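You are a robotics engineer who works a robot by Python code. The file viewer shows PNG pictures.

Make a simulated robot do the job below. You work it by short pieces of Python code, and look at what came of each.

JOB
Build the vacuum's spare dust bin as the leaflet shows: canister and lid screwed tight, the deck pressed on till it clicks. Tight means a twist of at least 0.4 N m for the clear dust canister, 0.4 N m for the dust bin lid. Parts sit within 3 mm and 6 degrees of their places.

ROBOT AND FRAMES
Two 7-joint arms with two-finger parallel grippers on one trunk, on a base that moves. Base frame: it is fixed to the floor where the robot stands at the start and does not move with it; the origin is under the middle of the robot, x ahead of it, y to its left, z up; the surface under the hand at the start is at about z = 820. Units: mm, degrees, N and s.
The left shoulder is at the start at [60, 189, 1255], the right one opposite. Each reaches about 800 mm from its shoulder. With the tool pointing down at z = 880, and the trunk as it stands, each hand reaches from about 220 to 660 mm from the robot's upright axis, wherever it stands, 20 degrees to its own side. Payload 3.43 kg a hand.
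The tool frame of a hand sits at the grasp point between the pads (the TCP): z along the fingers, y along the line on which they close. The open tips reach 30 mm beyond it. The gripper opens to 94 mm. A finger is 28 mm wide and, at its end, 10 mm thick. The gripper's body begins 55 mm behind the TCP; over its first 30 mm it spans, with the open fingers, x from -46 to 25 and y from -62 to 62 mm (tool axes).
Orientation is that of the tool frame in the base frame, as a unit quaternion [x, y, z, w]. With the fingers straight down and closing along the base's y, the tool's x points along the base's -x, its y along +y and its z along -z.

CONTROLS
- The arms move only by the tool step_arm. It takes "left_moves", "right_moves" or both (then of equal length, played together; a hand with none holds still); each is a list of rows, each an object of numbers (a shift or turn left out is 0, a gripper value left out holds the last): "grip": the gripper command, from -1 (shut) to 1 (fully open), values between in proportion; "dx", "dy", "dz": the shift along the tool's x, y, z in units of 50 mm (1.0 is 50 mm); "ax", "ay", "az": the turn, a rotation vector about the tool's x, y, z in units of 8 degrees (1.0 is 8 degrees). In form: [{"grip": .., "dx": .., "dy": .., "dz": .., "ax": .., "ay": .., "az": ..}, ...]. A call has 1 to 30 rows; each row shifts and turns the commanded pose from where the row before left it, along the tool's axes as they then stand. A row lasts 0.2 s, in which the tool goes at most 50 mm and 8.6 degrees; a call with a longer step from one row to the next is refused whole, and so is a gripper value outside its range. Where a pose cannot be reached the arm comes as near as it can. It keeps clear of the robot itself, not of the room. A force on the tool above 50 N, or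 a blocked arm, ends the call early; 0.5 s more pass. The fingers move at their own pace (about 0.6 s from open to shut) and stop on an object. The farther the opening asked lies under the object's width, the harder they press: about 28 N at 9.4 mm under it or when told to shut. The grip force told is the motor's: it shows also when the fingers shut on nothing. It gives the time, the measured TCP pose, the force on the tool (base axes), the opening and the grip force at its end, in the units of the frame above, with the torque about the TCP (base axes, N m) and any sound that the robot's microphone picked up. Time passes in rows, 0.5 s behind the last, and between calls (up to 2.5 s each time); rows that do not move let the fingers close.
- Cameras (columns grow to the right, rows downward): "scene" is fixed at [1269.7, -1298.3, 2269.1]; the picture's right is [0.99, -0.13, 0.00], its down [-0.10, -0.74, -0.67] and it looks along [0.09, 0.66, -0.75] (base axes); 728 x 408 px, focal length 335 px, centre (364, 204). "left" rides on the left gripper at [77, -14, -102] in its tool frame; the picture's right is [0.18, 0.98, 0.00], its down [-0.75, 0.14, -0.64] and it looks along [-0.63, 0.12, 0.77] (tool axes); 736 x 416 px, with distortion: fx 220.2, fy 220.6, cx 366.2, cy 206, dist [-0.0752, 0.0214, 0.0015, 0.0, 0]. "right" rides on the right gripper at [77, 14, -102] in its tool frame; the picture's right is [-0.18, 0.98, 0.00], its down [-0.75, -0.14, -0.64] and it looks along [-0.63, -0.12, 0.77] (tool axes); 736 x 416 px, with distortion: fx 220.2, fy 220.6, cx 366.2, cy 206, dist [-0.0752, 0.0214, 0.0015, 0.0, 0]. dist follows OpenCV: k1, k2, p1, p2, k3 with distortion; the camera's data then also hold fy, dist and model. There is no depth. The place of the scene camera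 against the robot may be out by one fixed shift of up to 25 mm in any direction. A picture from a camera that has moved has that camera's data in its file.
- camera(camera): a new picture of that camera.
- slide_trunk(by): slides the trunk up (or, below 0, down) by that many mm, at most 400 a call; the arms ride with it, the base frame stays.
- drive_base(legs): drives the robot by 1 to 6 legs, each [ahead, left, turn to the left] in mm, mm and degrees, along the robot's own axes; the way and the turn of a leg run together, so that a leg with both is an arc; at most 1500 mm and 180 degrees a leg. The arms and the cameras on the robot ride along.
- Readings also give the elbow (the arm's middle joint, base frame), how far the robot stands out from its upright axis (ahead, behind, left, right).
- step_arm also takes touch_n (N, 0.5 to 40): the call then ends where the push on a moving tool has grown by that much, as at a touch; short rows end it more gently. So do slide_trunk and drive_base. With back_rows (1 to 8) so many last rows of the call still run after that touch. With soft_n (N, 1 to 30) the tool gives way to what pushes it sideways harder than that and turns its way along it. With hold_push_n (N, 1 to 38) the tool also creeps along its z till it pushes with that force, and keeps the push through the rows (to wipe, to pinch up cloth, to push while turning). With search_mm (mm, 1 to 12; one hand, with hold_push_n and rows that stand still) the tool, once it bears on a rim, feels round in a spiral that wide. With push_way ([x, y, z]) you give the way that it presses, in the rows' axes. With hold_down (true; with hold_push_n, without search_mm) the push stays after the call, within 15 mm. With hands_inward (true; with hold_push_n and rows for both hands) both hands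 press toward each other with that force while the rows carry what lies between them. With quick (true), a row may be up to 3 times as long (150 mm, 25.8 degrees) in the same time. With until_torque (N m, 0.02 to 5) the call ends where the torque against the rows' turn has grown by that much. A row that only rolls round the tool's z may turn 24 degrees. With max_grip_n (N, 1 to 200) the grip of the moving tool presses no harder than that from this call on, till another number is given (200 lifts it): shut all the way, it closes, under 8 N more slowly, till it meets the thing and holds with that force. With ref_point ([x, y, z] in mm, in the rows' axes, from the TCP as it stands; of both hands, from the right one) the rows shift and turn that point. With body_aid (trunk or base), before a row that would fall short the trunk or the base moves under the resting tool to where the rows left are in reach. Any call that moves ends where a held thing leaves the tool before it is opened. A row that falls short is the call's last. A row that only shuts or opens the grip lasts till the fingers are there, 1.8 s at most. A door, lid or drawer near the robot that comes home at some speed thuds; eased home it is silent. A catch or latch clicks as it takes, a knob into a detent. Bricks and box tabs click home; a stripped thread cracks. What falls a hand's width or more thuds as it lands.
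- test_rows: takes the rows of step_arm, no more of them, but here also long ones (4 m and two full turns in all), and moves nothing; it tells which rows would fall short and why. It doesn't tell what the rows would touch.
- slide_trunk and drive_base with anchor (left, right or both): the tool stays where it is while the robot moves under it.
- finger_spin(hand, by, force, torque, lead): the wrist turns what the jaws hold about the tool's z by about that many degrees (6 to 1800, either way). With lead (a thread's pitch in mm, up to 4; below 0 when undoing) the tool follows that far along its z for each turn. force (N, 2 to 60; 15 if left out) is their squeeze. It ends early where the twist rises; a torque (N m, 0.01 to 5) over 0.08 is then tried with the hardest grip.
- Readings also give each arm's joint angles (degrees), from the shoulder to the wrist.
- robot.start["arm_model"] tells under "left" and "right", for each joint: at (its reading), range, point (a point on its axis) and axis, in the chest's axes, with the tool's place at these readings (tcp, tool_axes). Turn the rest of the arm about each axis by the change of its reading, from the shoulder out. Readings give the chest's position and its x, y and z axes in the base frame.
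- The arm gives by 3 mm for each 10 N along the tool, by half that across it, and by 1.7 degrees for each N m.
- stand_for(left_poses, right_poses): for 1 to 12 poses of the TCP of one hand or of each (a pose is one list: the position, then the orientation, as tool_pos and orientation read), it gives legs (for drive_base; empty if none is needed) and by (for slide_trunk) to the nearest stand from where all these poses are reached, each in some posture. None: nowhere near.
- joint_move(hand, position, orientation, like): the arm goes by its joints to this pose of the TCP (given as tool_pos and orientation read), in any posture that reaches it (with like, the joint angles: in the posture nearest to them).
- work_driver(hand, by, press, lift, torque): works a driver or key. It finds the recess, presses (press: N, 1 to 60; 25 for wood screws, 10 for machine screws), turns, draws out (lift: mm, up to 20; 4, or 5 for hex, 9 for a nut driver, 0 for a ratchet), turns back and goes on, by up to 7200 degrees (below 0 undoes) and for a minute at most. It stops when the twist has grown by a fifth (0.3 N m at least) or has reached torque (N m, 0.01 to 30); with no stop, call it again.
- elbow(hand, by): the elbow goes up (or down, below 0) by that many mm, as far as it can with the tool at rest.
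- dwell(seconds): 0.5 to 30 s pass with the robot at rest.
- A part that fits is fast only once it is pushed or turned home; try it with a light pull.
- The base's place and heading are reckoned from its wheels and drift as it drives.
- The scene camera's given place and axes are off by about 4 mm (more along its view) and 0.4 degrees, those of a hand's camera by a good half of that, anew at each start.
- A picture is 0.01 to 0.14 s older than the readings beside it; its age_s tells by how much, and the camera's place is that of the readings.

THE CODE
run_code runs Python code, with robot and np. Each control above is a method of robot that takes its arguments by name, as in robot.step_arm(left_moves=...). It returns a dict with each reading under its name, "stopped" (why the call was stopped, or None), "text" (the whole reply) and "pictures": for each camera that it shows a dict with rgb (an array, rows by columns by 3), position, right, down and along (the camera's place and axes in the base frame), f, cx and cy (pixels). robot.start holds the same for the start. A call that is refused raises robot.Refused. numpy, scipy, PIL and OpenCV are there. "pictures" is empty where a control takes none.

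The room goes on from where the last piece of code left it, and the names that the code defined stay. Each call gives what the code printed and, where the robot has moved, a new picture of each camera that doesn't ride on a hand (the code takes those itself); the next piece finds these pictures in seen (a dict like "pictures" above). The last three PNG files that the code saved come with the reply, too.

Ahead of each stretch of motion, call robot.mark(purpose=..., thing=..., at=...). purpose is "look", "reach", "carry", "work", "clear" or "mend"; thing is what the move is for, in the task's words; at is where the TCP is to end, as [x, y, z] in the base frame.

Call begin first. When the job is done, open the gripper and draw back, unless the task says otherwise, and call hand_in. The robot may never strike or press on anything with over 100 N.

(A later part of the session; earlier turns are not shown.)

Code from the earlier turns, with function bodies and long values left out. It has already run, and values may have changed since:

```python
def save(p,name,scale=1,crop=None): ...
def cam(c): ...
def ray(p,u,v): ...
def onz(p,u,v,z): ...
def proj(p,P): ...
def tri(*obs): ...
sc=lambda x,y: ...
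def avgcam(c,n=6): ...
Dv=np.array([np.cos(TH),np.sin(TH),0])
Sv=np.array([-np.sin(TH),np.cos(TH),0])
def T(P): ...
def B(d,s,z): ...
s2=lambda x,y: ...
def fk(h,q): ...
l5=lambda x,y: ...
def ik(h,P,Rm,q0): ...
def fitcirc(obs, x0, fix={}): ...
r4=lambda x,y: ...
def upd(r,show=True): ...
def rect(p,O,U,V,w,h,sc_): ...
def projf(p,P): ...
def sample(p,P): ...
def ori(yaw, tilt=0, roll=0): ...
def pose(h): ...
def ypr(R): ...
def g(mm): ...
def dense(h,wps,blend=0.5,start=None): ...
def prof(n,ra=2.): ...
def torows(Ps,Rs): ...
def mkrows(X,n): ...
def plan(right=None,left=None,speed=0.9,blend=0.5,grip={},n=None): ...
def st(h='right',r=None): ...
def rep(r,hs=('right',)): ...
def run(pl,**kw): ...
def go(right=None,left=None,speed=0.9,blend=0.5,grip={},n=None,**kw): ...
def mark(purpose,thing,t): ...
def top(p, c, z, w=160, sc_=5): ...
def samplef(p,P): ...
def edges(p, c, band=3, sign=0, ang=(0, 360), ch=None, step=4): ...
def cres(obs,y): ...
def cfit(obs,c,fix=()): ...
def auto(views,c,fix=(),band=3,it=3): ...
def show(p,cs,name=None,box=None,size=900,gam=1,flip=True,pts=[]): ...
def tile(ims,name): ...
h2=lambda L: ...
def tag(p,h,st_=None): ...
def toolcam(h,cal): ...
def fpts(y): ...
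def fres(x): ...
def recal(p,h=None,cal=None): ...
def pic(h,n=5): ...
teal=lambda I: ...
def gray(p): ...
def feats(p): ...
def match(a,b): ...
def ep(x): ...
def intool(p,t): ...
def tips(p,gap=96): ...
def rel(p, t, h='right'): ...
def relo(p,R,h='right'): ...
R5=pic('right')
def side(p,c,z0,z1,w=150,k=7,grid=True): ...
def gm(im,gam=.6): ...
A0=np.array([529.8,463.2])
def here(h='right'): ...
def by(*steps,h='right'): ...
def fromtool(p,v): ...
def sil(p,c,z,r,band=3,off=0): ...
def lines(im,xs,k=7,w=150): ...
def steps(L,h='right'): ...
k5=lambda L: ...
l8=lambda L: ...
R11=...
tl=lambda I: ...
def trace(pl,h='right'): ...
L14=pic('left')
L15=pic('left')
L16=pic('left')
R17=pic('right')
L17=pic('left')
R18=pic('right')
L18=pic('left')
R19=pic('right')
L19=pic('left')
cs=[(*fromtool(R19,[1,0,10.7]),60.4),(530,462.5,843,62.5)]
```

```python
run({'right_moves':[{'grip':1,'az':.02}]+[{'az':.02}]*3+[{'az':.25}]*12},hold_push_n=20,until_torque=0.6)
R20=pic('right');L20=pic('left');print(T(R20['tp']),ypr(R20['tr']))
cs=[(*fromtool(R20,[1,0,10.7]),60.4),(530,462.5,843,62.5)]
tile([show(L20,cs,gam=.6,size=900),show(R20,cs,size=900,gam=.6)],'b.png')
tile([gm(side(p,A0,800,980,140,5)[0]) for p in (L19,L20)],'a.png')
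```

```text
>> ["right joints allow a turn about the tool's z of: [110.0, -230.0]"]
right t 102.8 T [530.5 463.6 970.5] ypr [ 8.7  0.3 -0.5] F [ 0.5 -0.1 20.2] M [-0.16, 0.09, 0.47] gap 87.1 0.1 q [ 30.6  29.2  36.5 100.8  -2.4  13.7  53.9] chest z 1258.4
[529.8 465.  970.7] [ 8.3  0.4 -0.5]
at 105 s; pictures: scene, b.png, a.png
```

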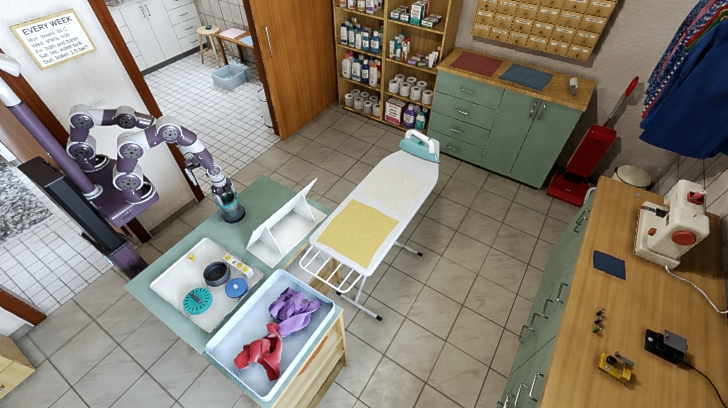

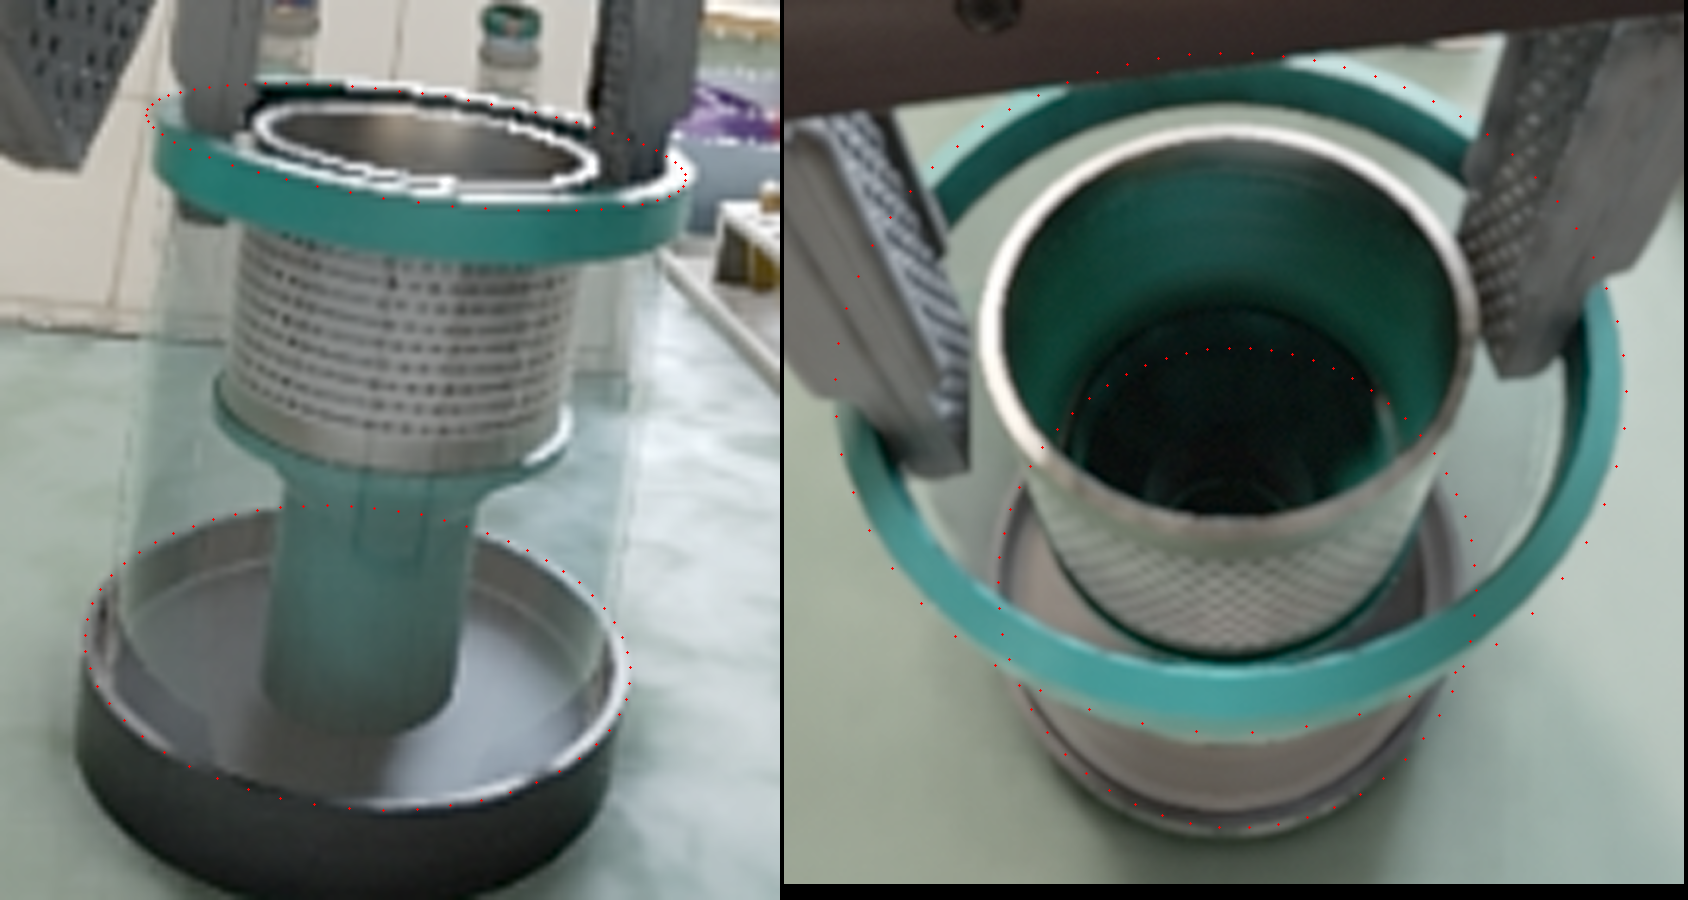

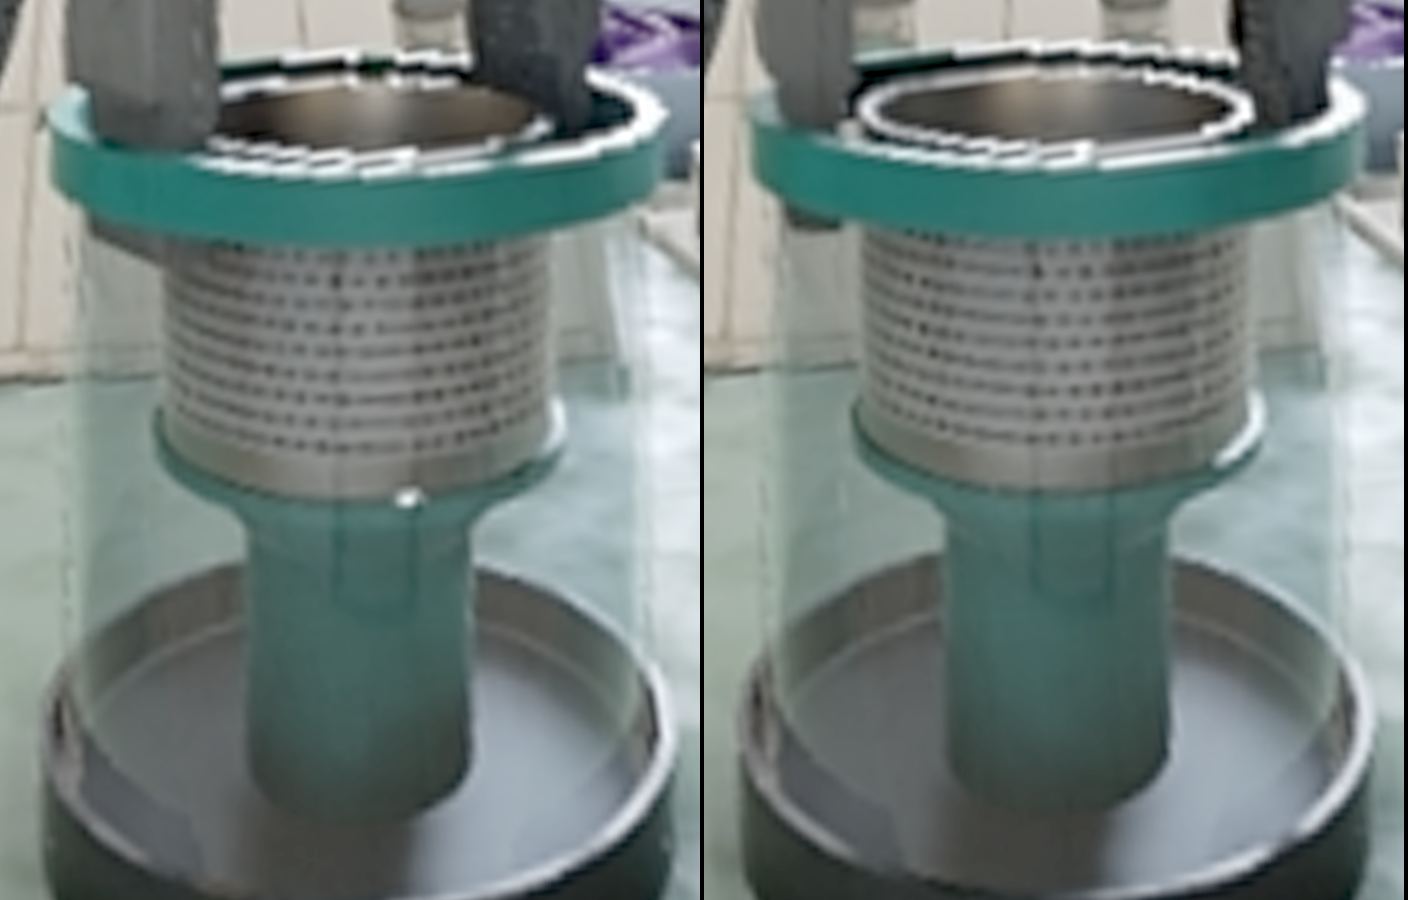

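```python
ab,_=auto([(L20,dict(sign=1,ang=(100,260)))],(530,462.7,820.8,62.3),fix=(2,3));print(ab)
def fw(yaw): return np.array([np.cos(np.radians(yaw)),np.sin(np.radians(yaw)),0])
yl=-8
tgt=np.array([ab[0],ab[1],858])-fw(yl)*82
pl=plan(left=[(tgt-fw(yl)*25+[0,0,15],ori(yl,48)),(tgt,ori(yl,48))],speed=.7,blend=.4)
t=robot.test_rows(**pl)['text'];print(t)
if t.startswith('every'):
    mark('reach','dust bin base',tgt+fw(yl)*14)
    run(pl);st('right')
    L21=pic('left');R21=pic('right');print(T(L21['tp']),ypr(L21['tr']))
    cs=[ab,(*ab[:2],843,62.5)]
    show(L21,cs,'a.png',pts=tips(L21),gam=.6,size=1100);show(R21,cs,'b.png',pts=tips(L21),gam=.6)
```

```text
[530.5 463.  820.8  62.3]
every row is in reach
  >> ["left joints allow a turn about the tool's z of: [50.0, -320.0]"]
left t 109.8 T [448.4 475.9 857.8] ypr [-7.9 47.9 -0.3] F [-0.1 -0.1  0.6] M [0.01, 0.01, 0.0] gap 94.0 0.1 q [ -44.6   71.4   48.5   26.    88.5   37.1 -130.8] chest z 1258.4
right t 109.8 T [530.5 463.6 970.4] ypr [ 7.9  0.2 -0.4] F [-2.1 -0.6 20.8] M [-0.12, 0.04, 0.14] gap 87.1 0.1 q [ 30.6  29.2  36.6 100.8  -2.5  13.6  54.6] chest z 1258.4
[449.9 475.9 856.5] [-7.7 48.  -0.4]
at 112 s; pictures: scene, a.png, b.png
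```

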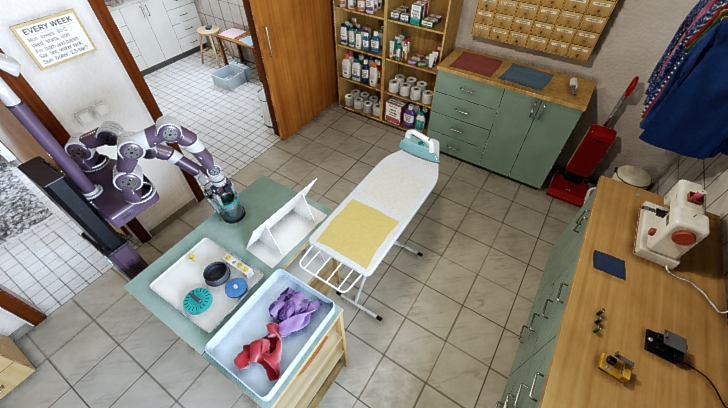

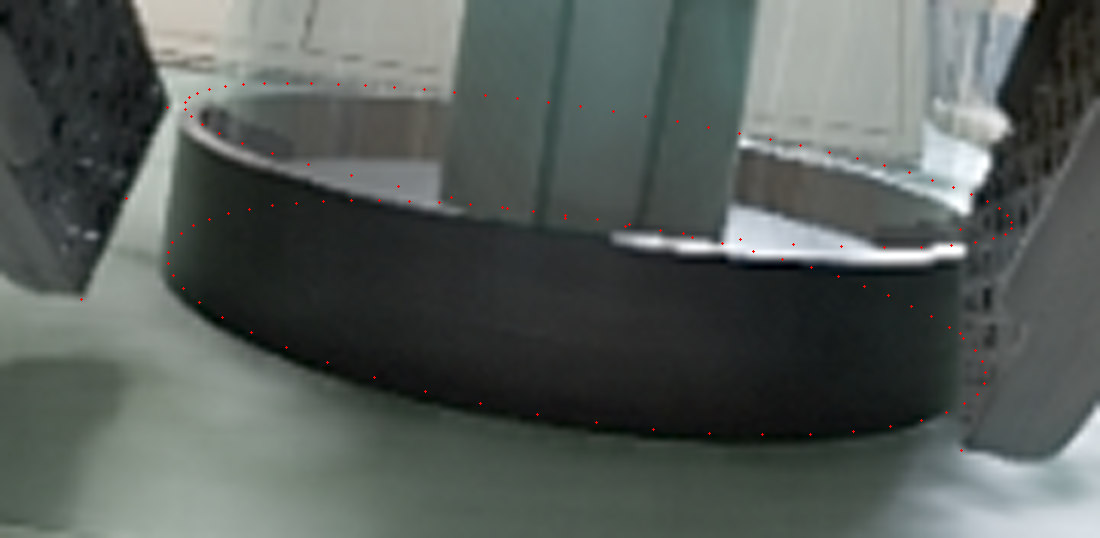

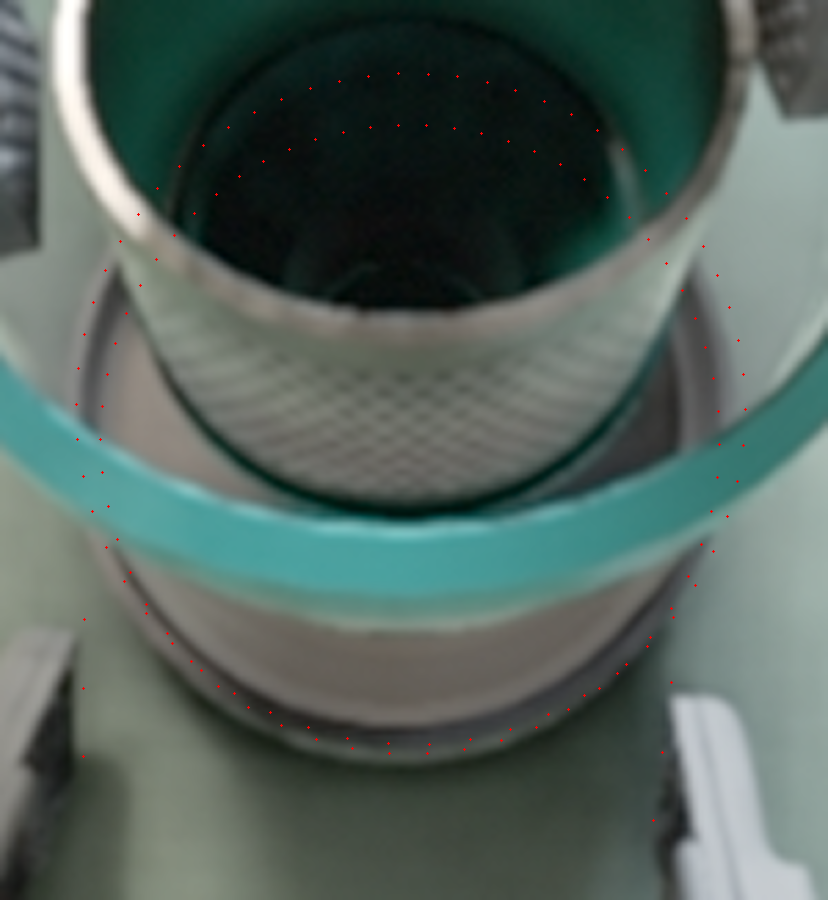

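```python
f_=fw(-7.7);l_=fw(82.3);o=-1.3*l_+[0,0,-.8]
run({'left_moves':steps([o+f_*x for x in (4,8,10.5,12.5,14,15.5,17)],'left')},touch_n=2.5)
mark('work','dust bin base',here('left'))
run({'left_moves':steps([f_*1.2+[0,0,-1.8],f_*2.4+[0,0,-3.6]],'left')+[{},{}]});st('right')
L22=pic('left');R22=pic('right');print(T(L22['tp']),ypr(L22['tr']))
show(L22,cs,'a.png',pts=tips(L22),gam=.6,size=1100);show(R22,cs,'b.png',pts=tips(L22),gam=.6)
```

```text
STOPPED stopped in row 7 (left hand): the force on the tool changed by as much as was asked; the commanded pose now lies on the row's line, as far along as the tool got
  >> ["left joints allow a turn about the tool's z of: [50.0, -320.0]", "stopped in row 7 (left hand): the force on the tool changed by as much as was asked; the commanded pose now lies on the row's line, as far along as the tool got"]
left t 116.3 T [462.8 474.5 857. ] ypr [-7.7 48.1  0. ] F [-0.4  0.6  0.5] M [0.05, -0.01, 0.05] gap 94.0 0.0 q [ -46.2   73.2   46.4   25.1   88.6   36.  -129.1] chest z 1256.8
  >> ['left_mean force: [-1.83, 6.15, 6.65]', 'right_mean force: [2.15, -3.64, 1.46]', "left joints allow a turn about the tool's z of: [50.0, -320.0]"]
left t 117.3 T [464.9 474.1 854.7] ypr [-8.  48.2  0.3] F [-4.7  2.9  7.1] M [-0.0, -0.11, 0.13] gap 94.0 0.4 q [ -46.2   74.2   45.7   24.5   88.4   36.1 -129. ] chest z 1257.3
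right t 117.3 T [531.3 464.4 969. ] ypr [ 7.5  0.4 -0.5] F [ 4.4 -1.2  2.7] M [-0.0, -0.13, -0.01] gap 87.1 0.0 q [ 30.7  29.   36.6 100.8  -3.   13.6  55.4] chest z 1257.3
[464.7 473.3 854.7] [-8.  48.3  0.2]
at 120 s; pictures: scene, a.png, b.png
```

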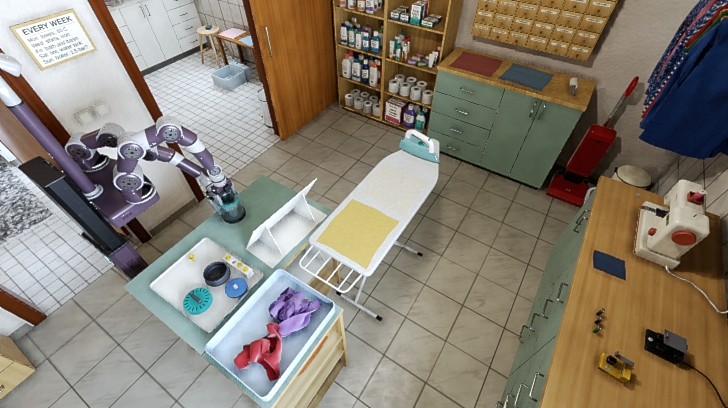

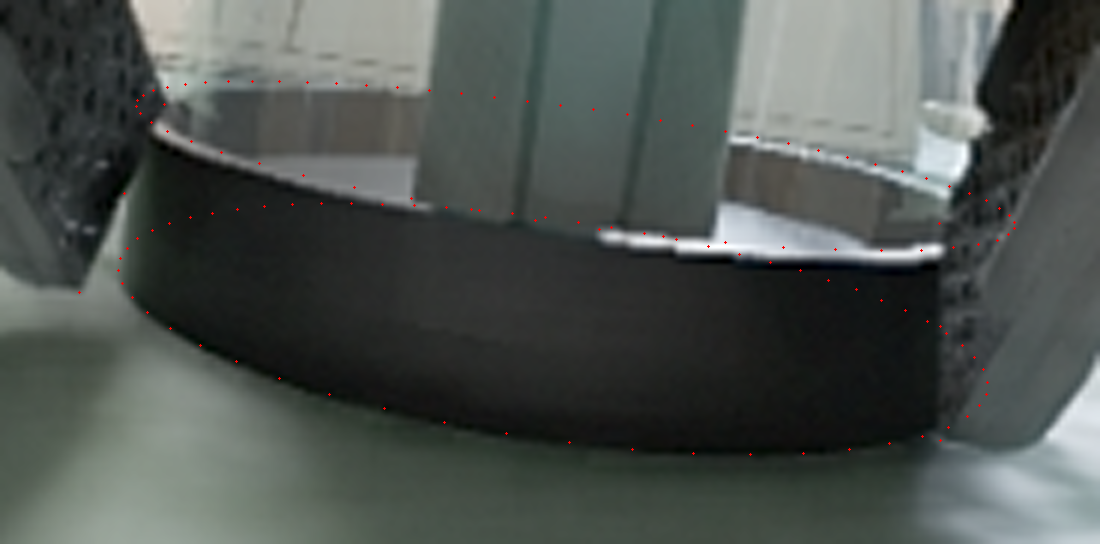

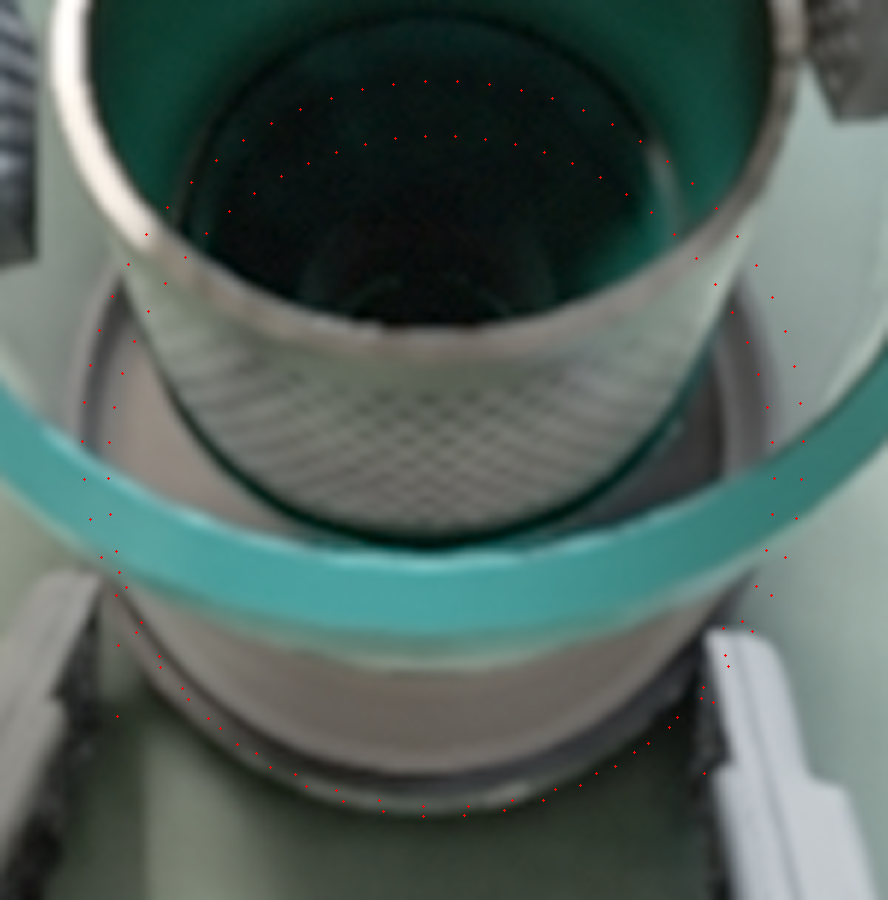

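```python
run({'left_moves':steps([f_*.8+[0,0,-1.6],f_*1.6+[0,0,-3.2]],'left')})
mark('work','clear dust canister',here())
run({'right_moves':[{'grip':1,'az':.1}]+[{'az':.2}]*9},hold_push_n=7,until_torque=0.65);st('left')
L23=pic('left');R23=pic('right')
show(L23,cs,'a.png',pts=tips(L23),gam=.6,size=1100);show(R23,cs,'b.png',pts=tips(L23),gam=.6)
```

```text
>> ["left joints allow a turn about the tool's z of: [60.0, -320.0]"]
left t 122.4 T [465.3 474.1 854.3] ypr [-8.  48.6 -0. ] F [-11.2   2.8  16.1] M [-0.18, -0.29, 0.09] gap 94.1 0.0 q [ -46.2   75.2   44.9   24.    88.3   36.6 -128.7] chest z 1257.6
STOPPED stopped in row 8 (right hand): the torque grew by the amount asked; the commanded pose is now the measured one
  >> ["right joints allow a turn about the tool's z of: [110.0, -240.0]", 'stopped in row 8 (right hand): the torque grew by the amount asked; the commanded pose is now the measured one']
right t 125.8 T [533.6 462.7 970. ] ypr [-0.2  0.5 -0.4] F [ 2.2 -0.2  1.6] M [-0.03, 0.02, 0.07] gap 87.1 0.0 q [ 31.   28.8  36.7 100.9  -3.   13.6  62.9] chest z 1256.3
left t 125.8 T [464.9 474.3 852.9] ypr [-8.  48.5 -0.9] F [-3.4  1.   1.8] M [-0.0, -0.03, 0.0] gap 94.0 0.0 q [ -45.8   75.6   44.2   24.3   87.3   37.5 -128.2] chest z 1256.3
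at 128 s; pictures: scene, a.png, b.png
```

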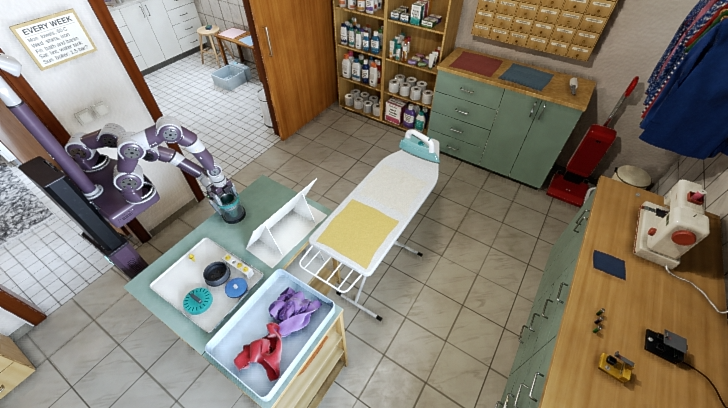

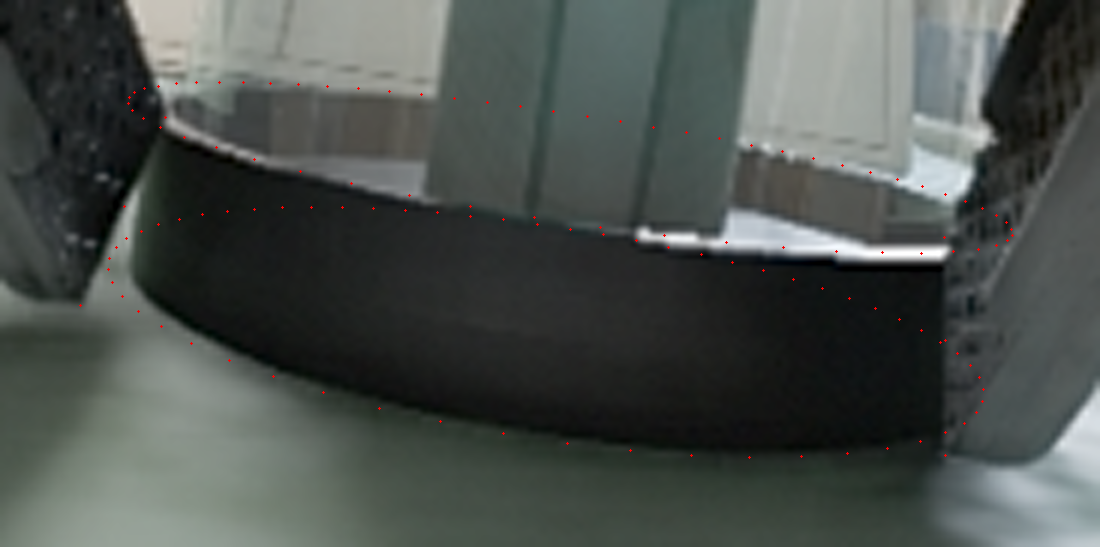

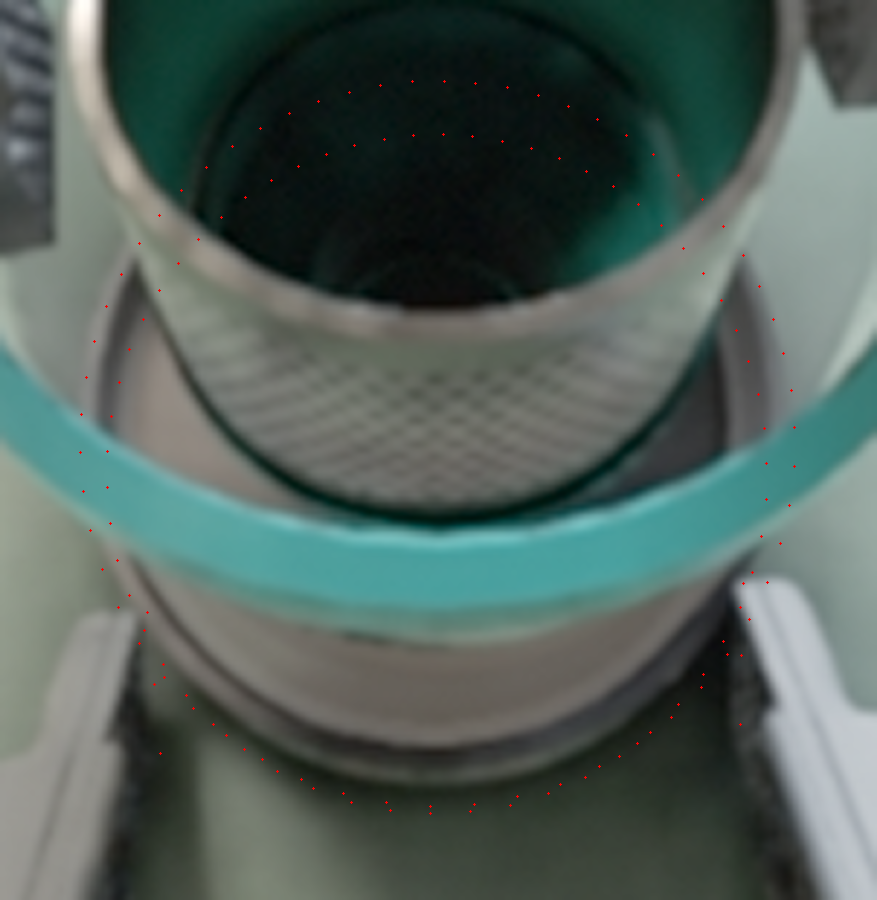

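```python
save(R11,'r.png',8,(150,105,280,240))
save(R5,'a.png',7,(0,150,180,305))
do=[(R11,h2([(326,315),(345,280),(385,270),(450,295),(490,340),(500,380),(470,412),(420,411),(360,378)])),(R5,h2([(5,393),(80,405),(150,437),(195,478),(195,503),(140,506),(60,494),(5,476)]))]
cd,e=cfit(do,(770,148,868,53));print(cd,e)
tile([show(p,[cd,(*cd[:2],825,cd[3]+1.5)],gam=.55,size=600) for p in (R11,R5,L14)],'b.png')
```

```text
[767.3 153.  870.5  54. ] 0.22
at 128 s; pictures: r.png, a.png, b.png
```

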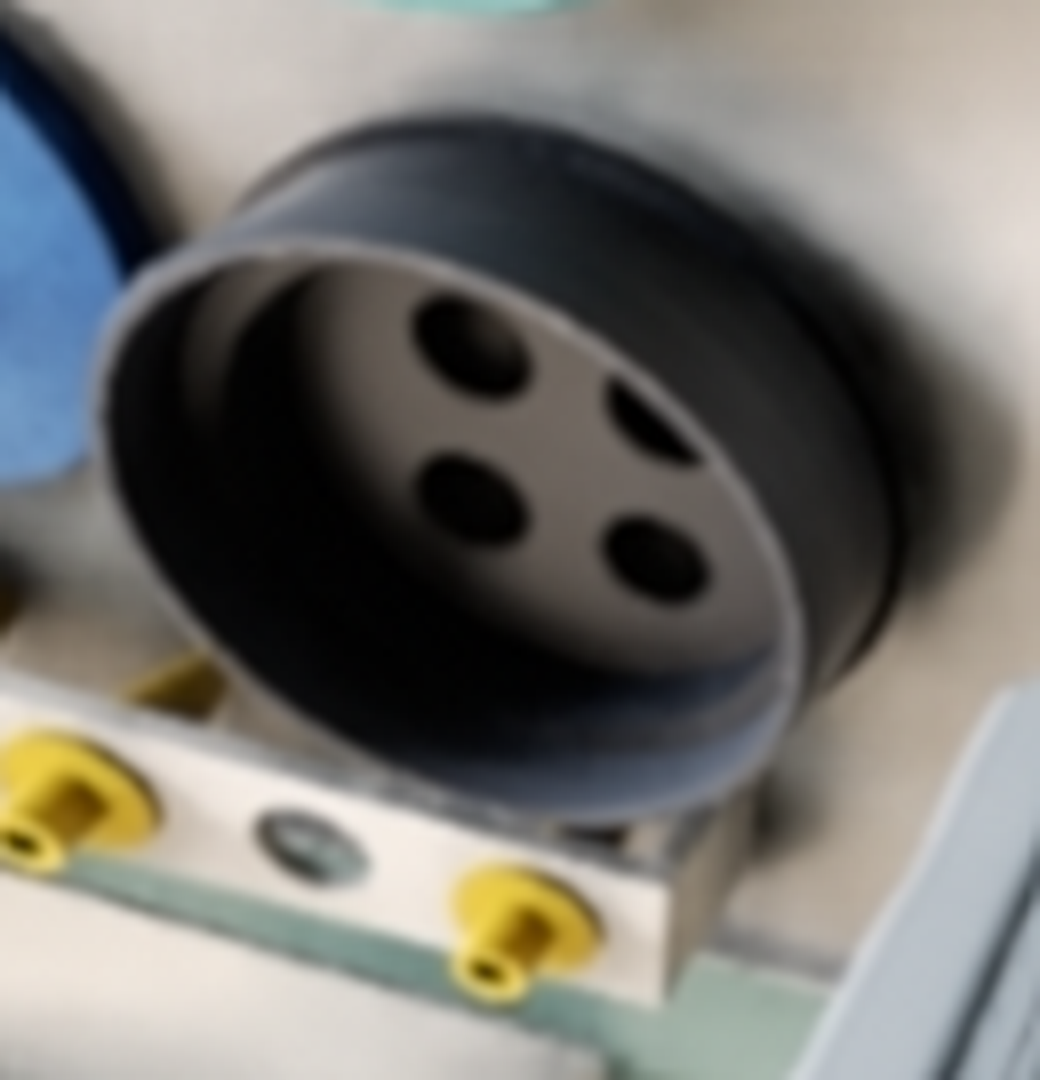

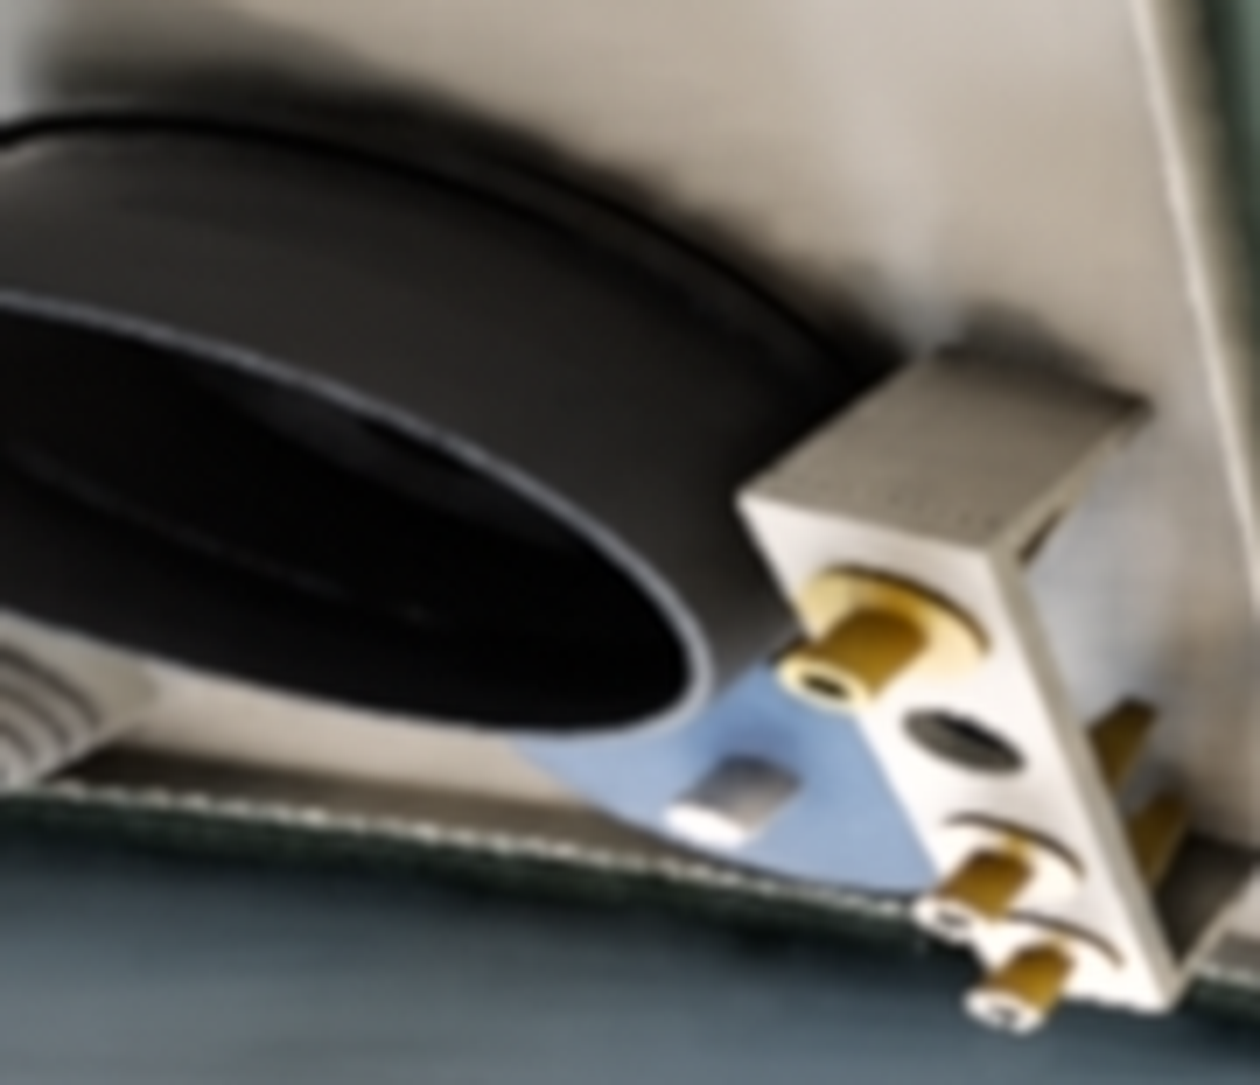

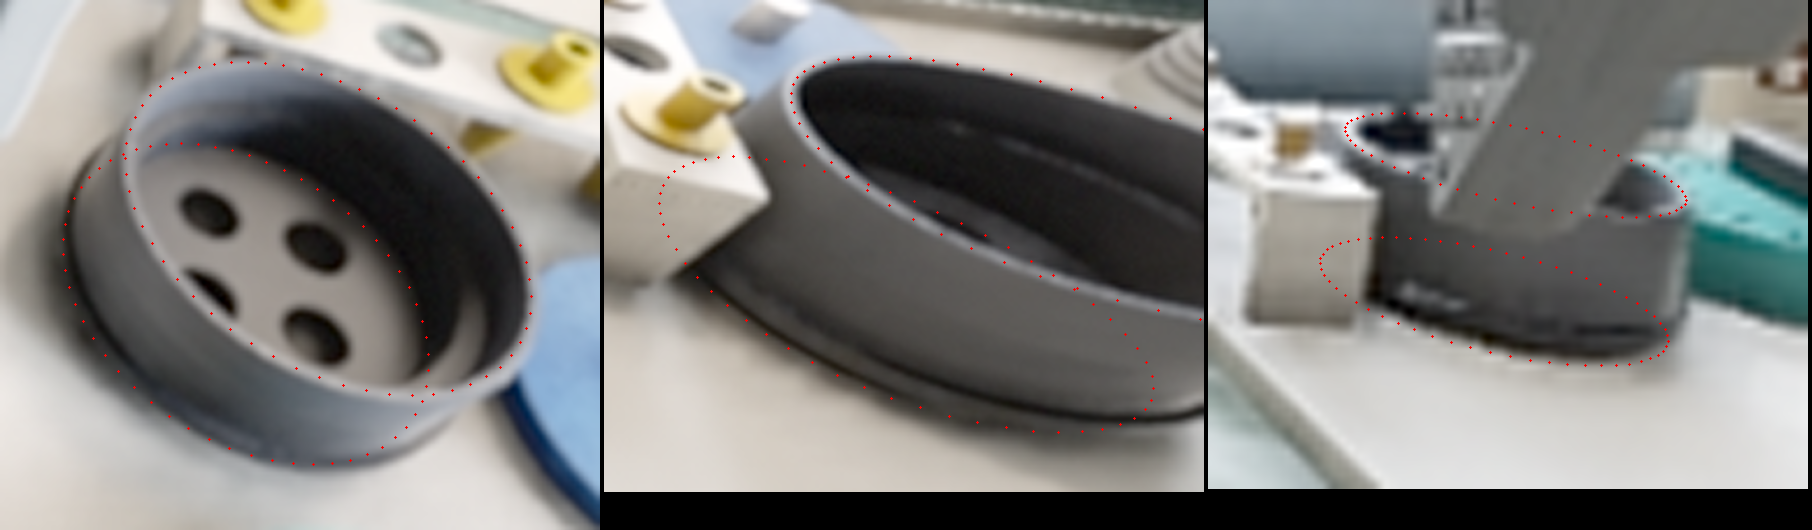

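```python
pl=plan(right=[((533.6,462.7,1025),ori(0,0)),((640,320,1020),ori(0,0)),((768,152,917),ori(0,0))],
        left=[((425,480,875),ori(-8,48)),((370,490,1045),ori(-12,48))],speed=.8,blend=.25,grip={'right':(68,.4)})
pl['right_moves']=[{'grip':g(83)}]+pl['right_moves'];pl['left_moves']=pl['left_moves']+[{}]
t=robot.test_rows(**pl)['text'];print(t);print(trace(pl)[:5])
if t.startswith('every'):
    mark('reach','deck',(768,152,890))
    run(pl)
    R24=pic('right');L24=pic('left');print(T(R24['tp']),ypr(R24['tr']))
    show(R24,[cd],'r.png',gam=.5);save(L24,'l.png',2)
```

```text
every row is in reach
[[ 533.6  462.7  970.    -0.2    0.5   -0.4]
 [ 533.6  462.7  979.8   -0.1    0.4   -0.3]
 [ 534.   462.2 1008.4   -0.     0.2   -0.1]
 [ 547.4  444.1 1024.2   -0.     0.    -0. ]
 [ 570.7  413.  1023.3   -0.    -0.     0. ]]
  >> ["left joints allow a turn about the tool's z of: [60.0, -320.0]", "right joints allow a turn about the tool's z of: [170.0, -170.0]"]
right t 133.8 T [764.9 149.5 919. ] ypr [-0.4  0.3 -0. ] F [ 0.3  0.3 -0.2] M [-0.01, -0.01, 0.0] gap 68.6 0.0 q [94.5 46.  31.5 83.  -0.5 19.2 -3. ] chest z 1256.7
left t 133.8 T [ 370.6  487.9 1046.4] ypr [-12.   47.9   0.6] F [-0.6  0.8  0.1] M [0.0, 0.01, 0.01] gap 94.0 0.0 q [ -34.9   22.9   65.8   52.8   74.5   45.2 -126.7] chest z 1256.7
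[764.2 150.5 920.6] [-0.5  0.3 -0.1]
at 134 s; pictures: scene, r.png, l.png
```

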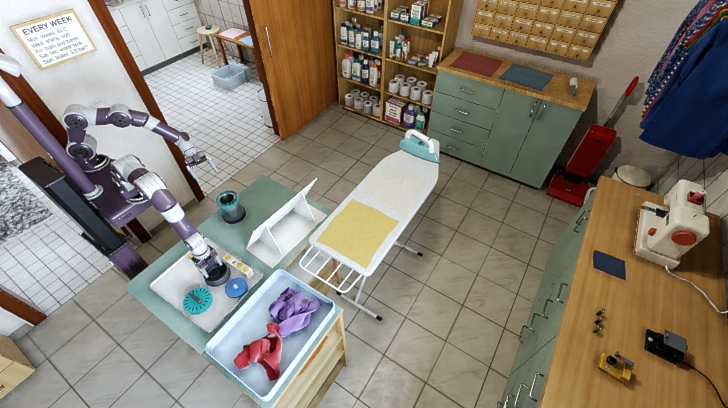

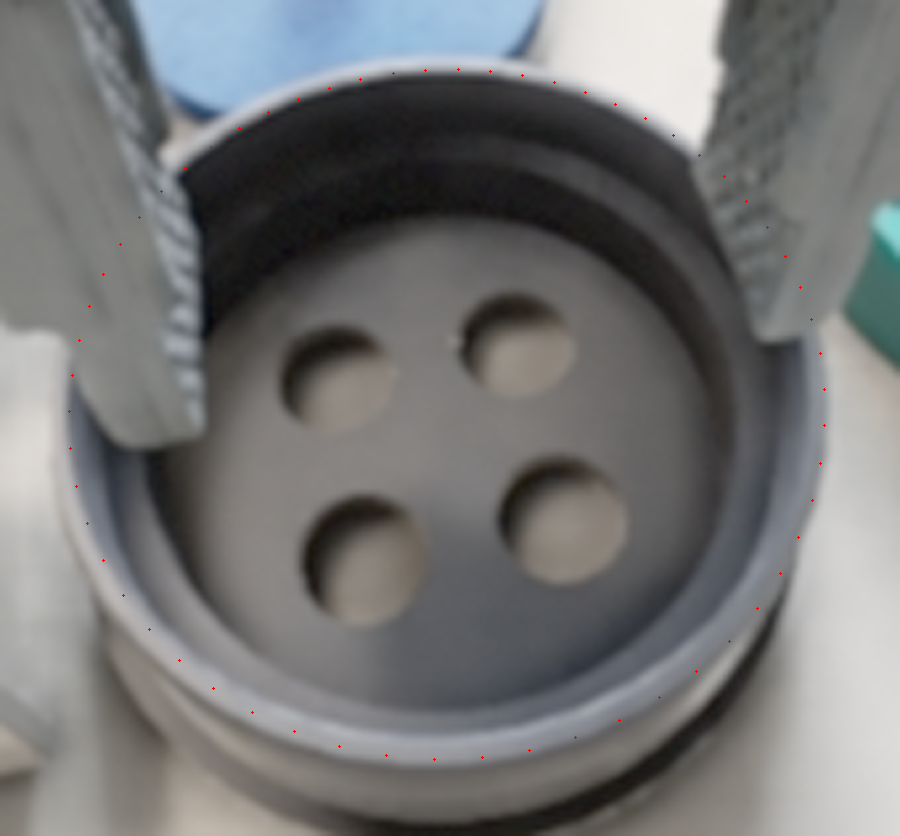

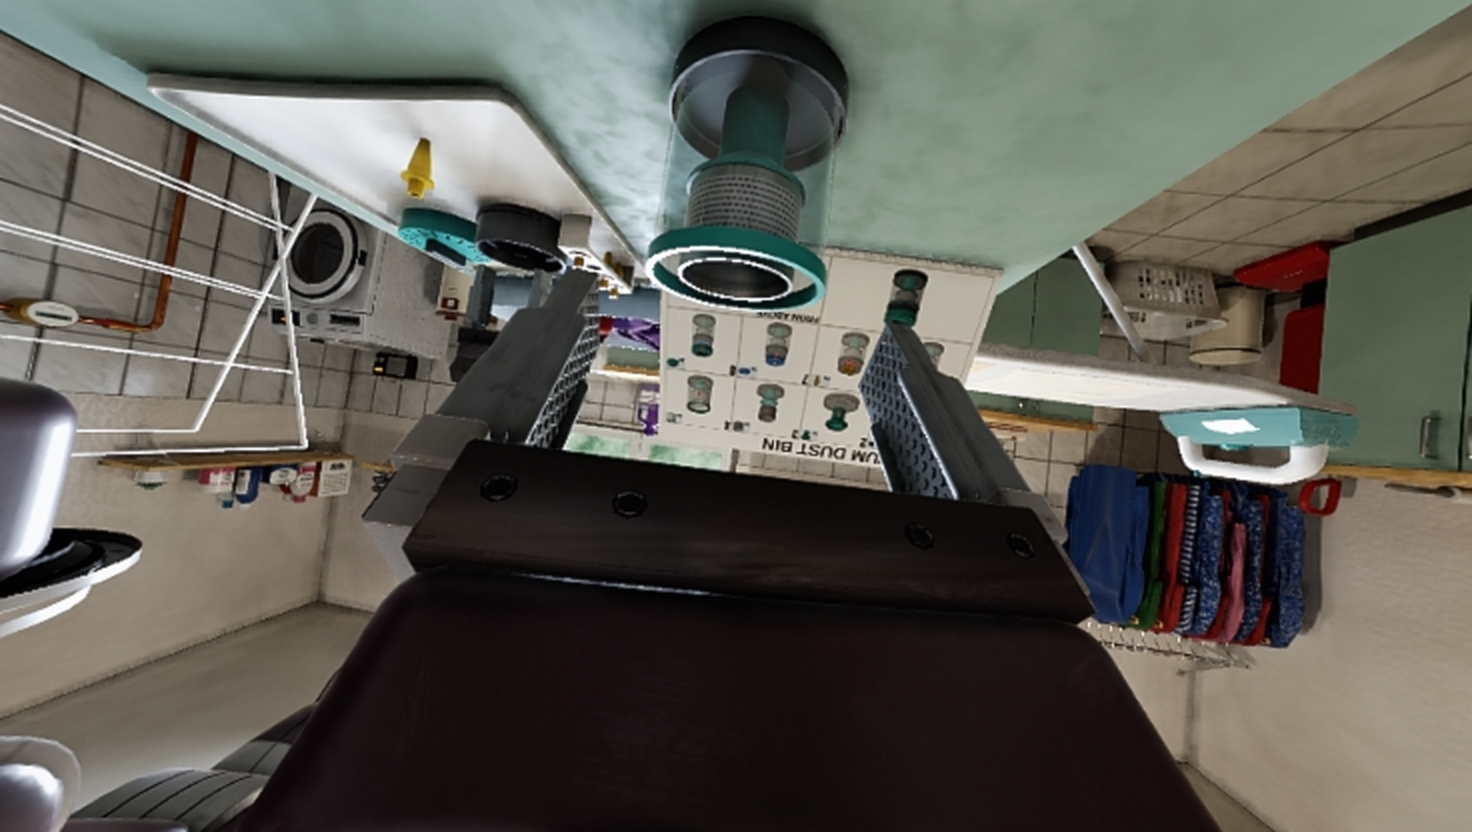

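```python
for z in (869,871,873):
    print(auto([(R24,dict(sign=1,ang=[(-50,45),(130,225)]))],(768,152,z,53),fix=(2,)),auto([(R24,dict(sign=-1,ang=[(120,245)]))],(768,152,z,55.3),fix=(2,3)))
di,_=auto([(R24,dict(sign=1,ang=[(-50,45),(130,225)]))],(768,152,871,53),fix=(2,))
# holes from two views
def boxpx(p,cs):
    a=np.radians(np.arange(0,360,6));U=np.cos(a)[:,None]*Dv+np.sin(a)[:,None]*Sv
    uv=np.concatenate([np.stack(projf(p,B(*c[:3])+U*c[3]),1) for c in cs]);lo=np.maximum(uv.min(0)-14,0).astype(int);hi=np.minimum(uv.max(0)+14,[736,416]).astype(int);return lo,hi
lo,hi=boxpx(R24,[cd]);k=900/max(hi-lo);fp=lambda x,y:(hi[0]-x/k,hi[1]-y/k)
r8=lambda x,y:(150+x/8,105+y/8)
HS=[]
for a,b in [((338,378),(472,500)),((518,345),(472,346)),((366,561),(657,560))]:
    X,e=tri((R24,*fp(*a)),(R11,*r8(*b)));print(T(X),np.array(e))
hp=[(338,378),(518,345),(366,561),(564,520)]
for z in (835,837,839,841):
    H=np.array([T(onz(R24,*fp(*a),z)) for a in hp]);print(z,H.mean(0),np.linalg.norm(H-H.mean(0),axis=1))
print('floor edge',cfit([(R24,[fp(*a) for a in [(215,325),(320,245),(450,215),(570,245),(680,340)]])],(*di[:2],838,48),fix=(0,1)))
print('ledge inner',cfit([(R24,[fp(*a) for a in [(300,205),(450,162),(580,200),(690,300),(735,430),(700,575),(600,670),(450,708),(300,675),(195,575),(150,470)]])],(*di[:2],855,48),fix=(0,1)))
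cn,e=auto([(L24,dict(sign=-1,ch=teal))],(533,461,959,60.4),fix=(3,));print('canister top',cn,e)
print('mesh top',auto([(L24,dict(sign=-1,ch=teal))],(533,461,957,39.8),fix=(3,)))
print('base',auto([(L24,dict(sign=1,ang=(100,250)))],(533,461,820.8,62.3),fix=(2,3)))
tile([show(R24,[di,(*di[:2],833,59)],gam=.5),show(L24,[di,(*di[:2],833,59),(*di[:2],825,53.5)],gam=.5)],'a.png')
```

```text
(array([769.6, 154.1, 869. ,  53.2]), 0.11) (array([768.7, 154.6, 869. ,  55.3]), 0.11)
(array([768.5, 154.3, 871. ,  52.5]), 0.1) (array([768.4, 154.5, 871. ,  55.3]), 0.14)
(array([767.5, 154.4, 873. ,  51.8]), 0.1) (array([768. , 154.2, 873. ,  55.3]), 0.09)
[784.6 170.1 834.5] [0.1 0.1]
[785.1 137.6 834.1] [0.1 0.1]
[751.8 169.7 834. ] [0.1 0.1]
835 [768.  153.6 835. ] [23. 23. 23. 23.]
837 [767.2 153.8 837. ] [22.8 22.7 22.8 22.8]
839 [766.3 153.9 839. ] [22.6 22.5 22.6 22.5]
841 [765.4 154.  841. ] [22.3 22.2 22.3 22.3]
floor edge (array([768.5, 154.3, 834.6,  47.1]), 0.19)
ledge inner (array([768.5, 154.3, 852.2,  45.4]), 0.25)
canister top [534.5 461.5 960.7  60.4] 0.18
mesh top (array([537. , 461.4, 957.8,  39.8]), 0.18)
base (array([534.5, 462.1, 820.8,  62.3]), 0.1)
at 134 s; pictures: a.png
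```

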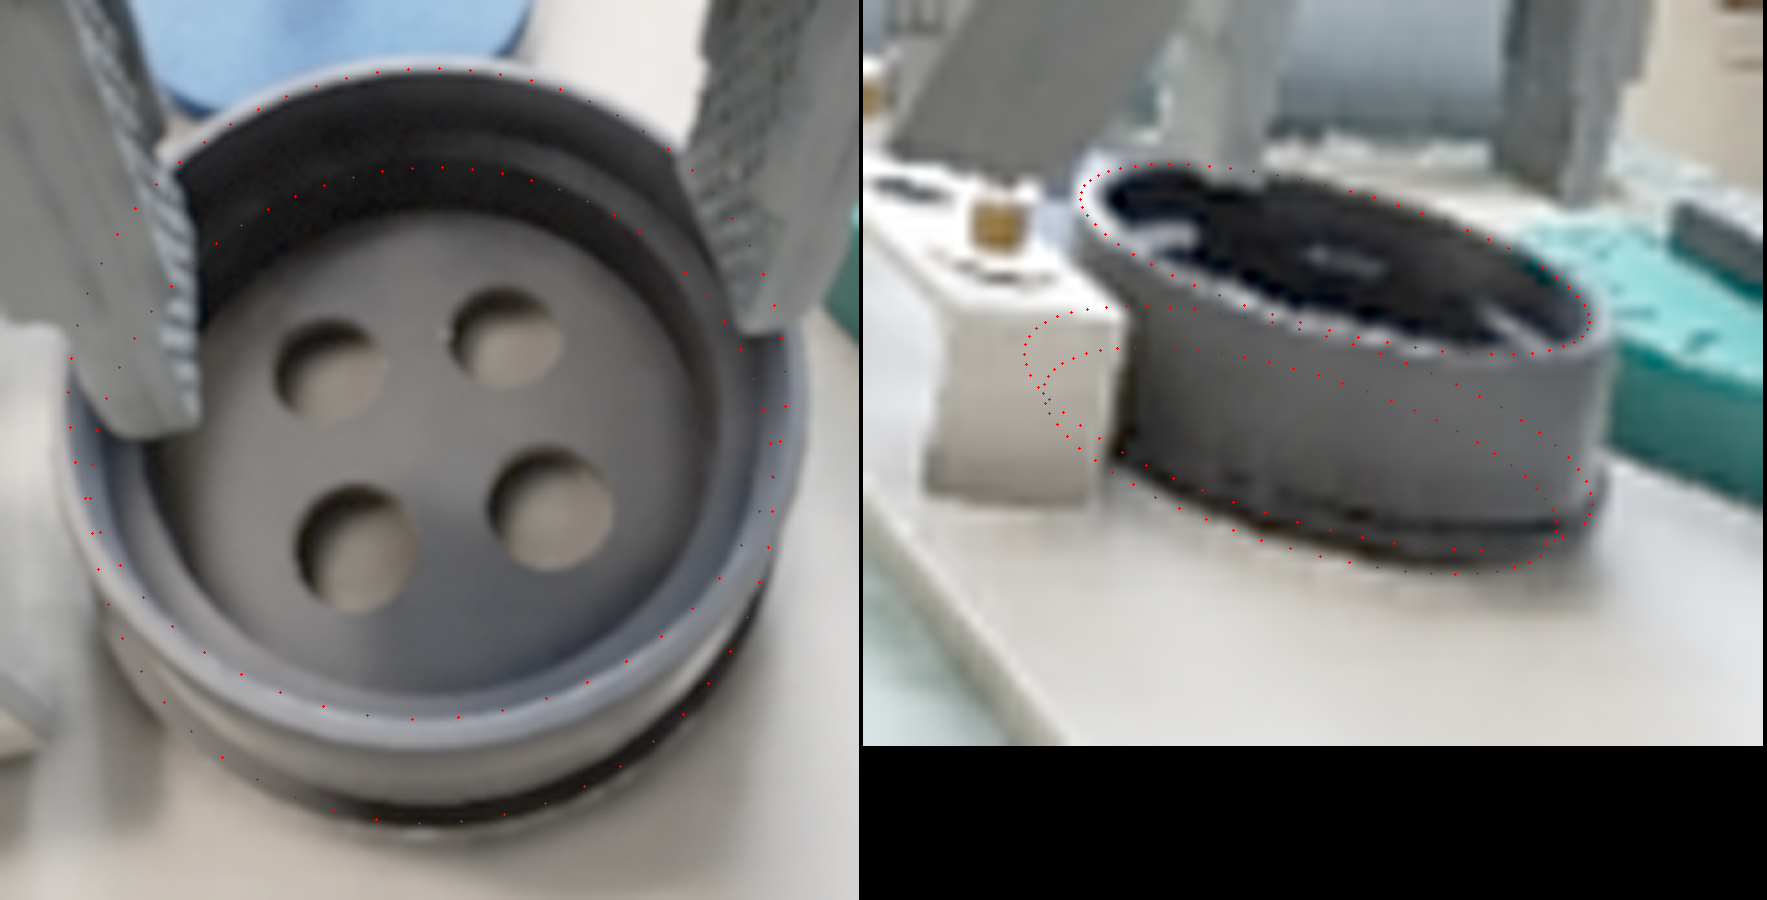

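```python
pl=plan(right=[(rel(R24,(768.3,154,903)),relo(R24,ori(0))),(rel(R24,(768.3,154,886)),None)],speed=.35,blend=.15)
pl['right_moves']+=[{'grip':1}]
run(pl)
R25=pic('right');print(T(R25['tp']),ypr(R25['tr']))
di,e=auto([(R25,dict(sign=1,ang=[(-40,35),(130,225)]))],(768.3,154,871,52.5),fix=(3,));print(di,e,intool(R25,di))
show(R25,[di,(*di[:2],833,59)],'a.png',gam=.5)
```

```text
>> ["right joints allow a turn about the tool's z of: [170.0, -160.0]"]
right t 140.0 T [770.  154.5 883.9] ypr [ 0.2 -0.3 -0.1] F [0.2 0.3 2.5] M [-0.08, -0.11, -0.01] gap 83.5 0.1 q [93.9 52.8 31.  77.6 -0.3 18.7 -3.1] chest z 1256.7
[770.8 154.8 886.2] [ 0.1 -0.2 -0.2]
[769.7 155.2 871.7  52.5] 0.09 [ 1.   0.4 14.6]
at 141 s; pictures: scene, a.png
```

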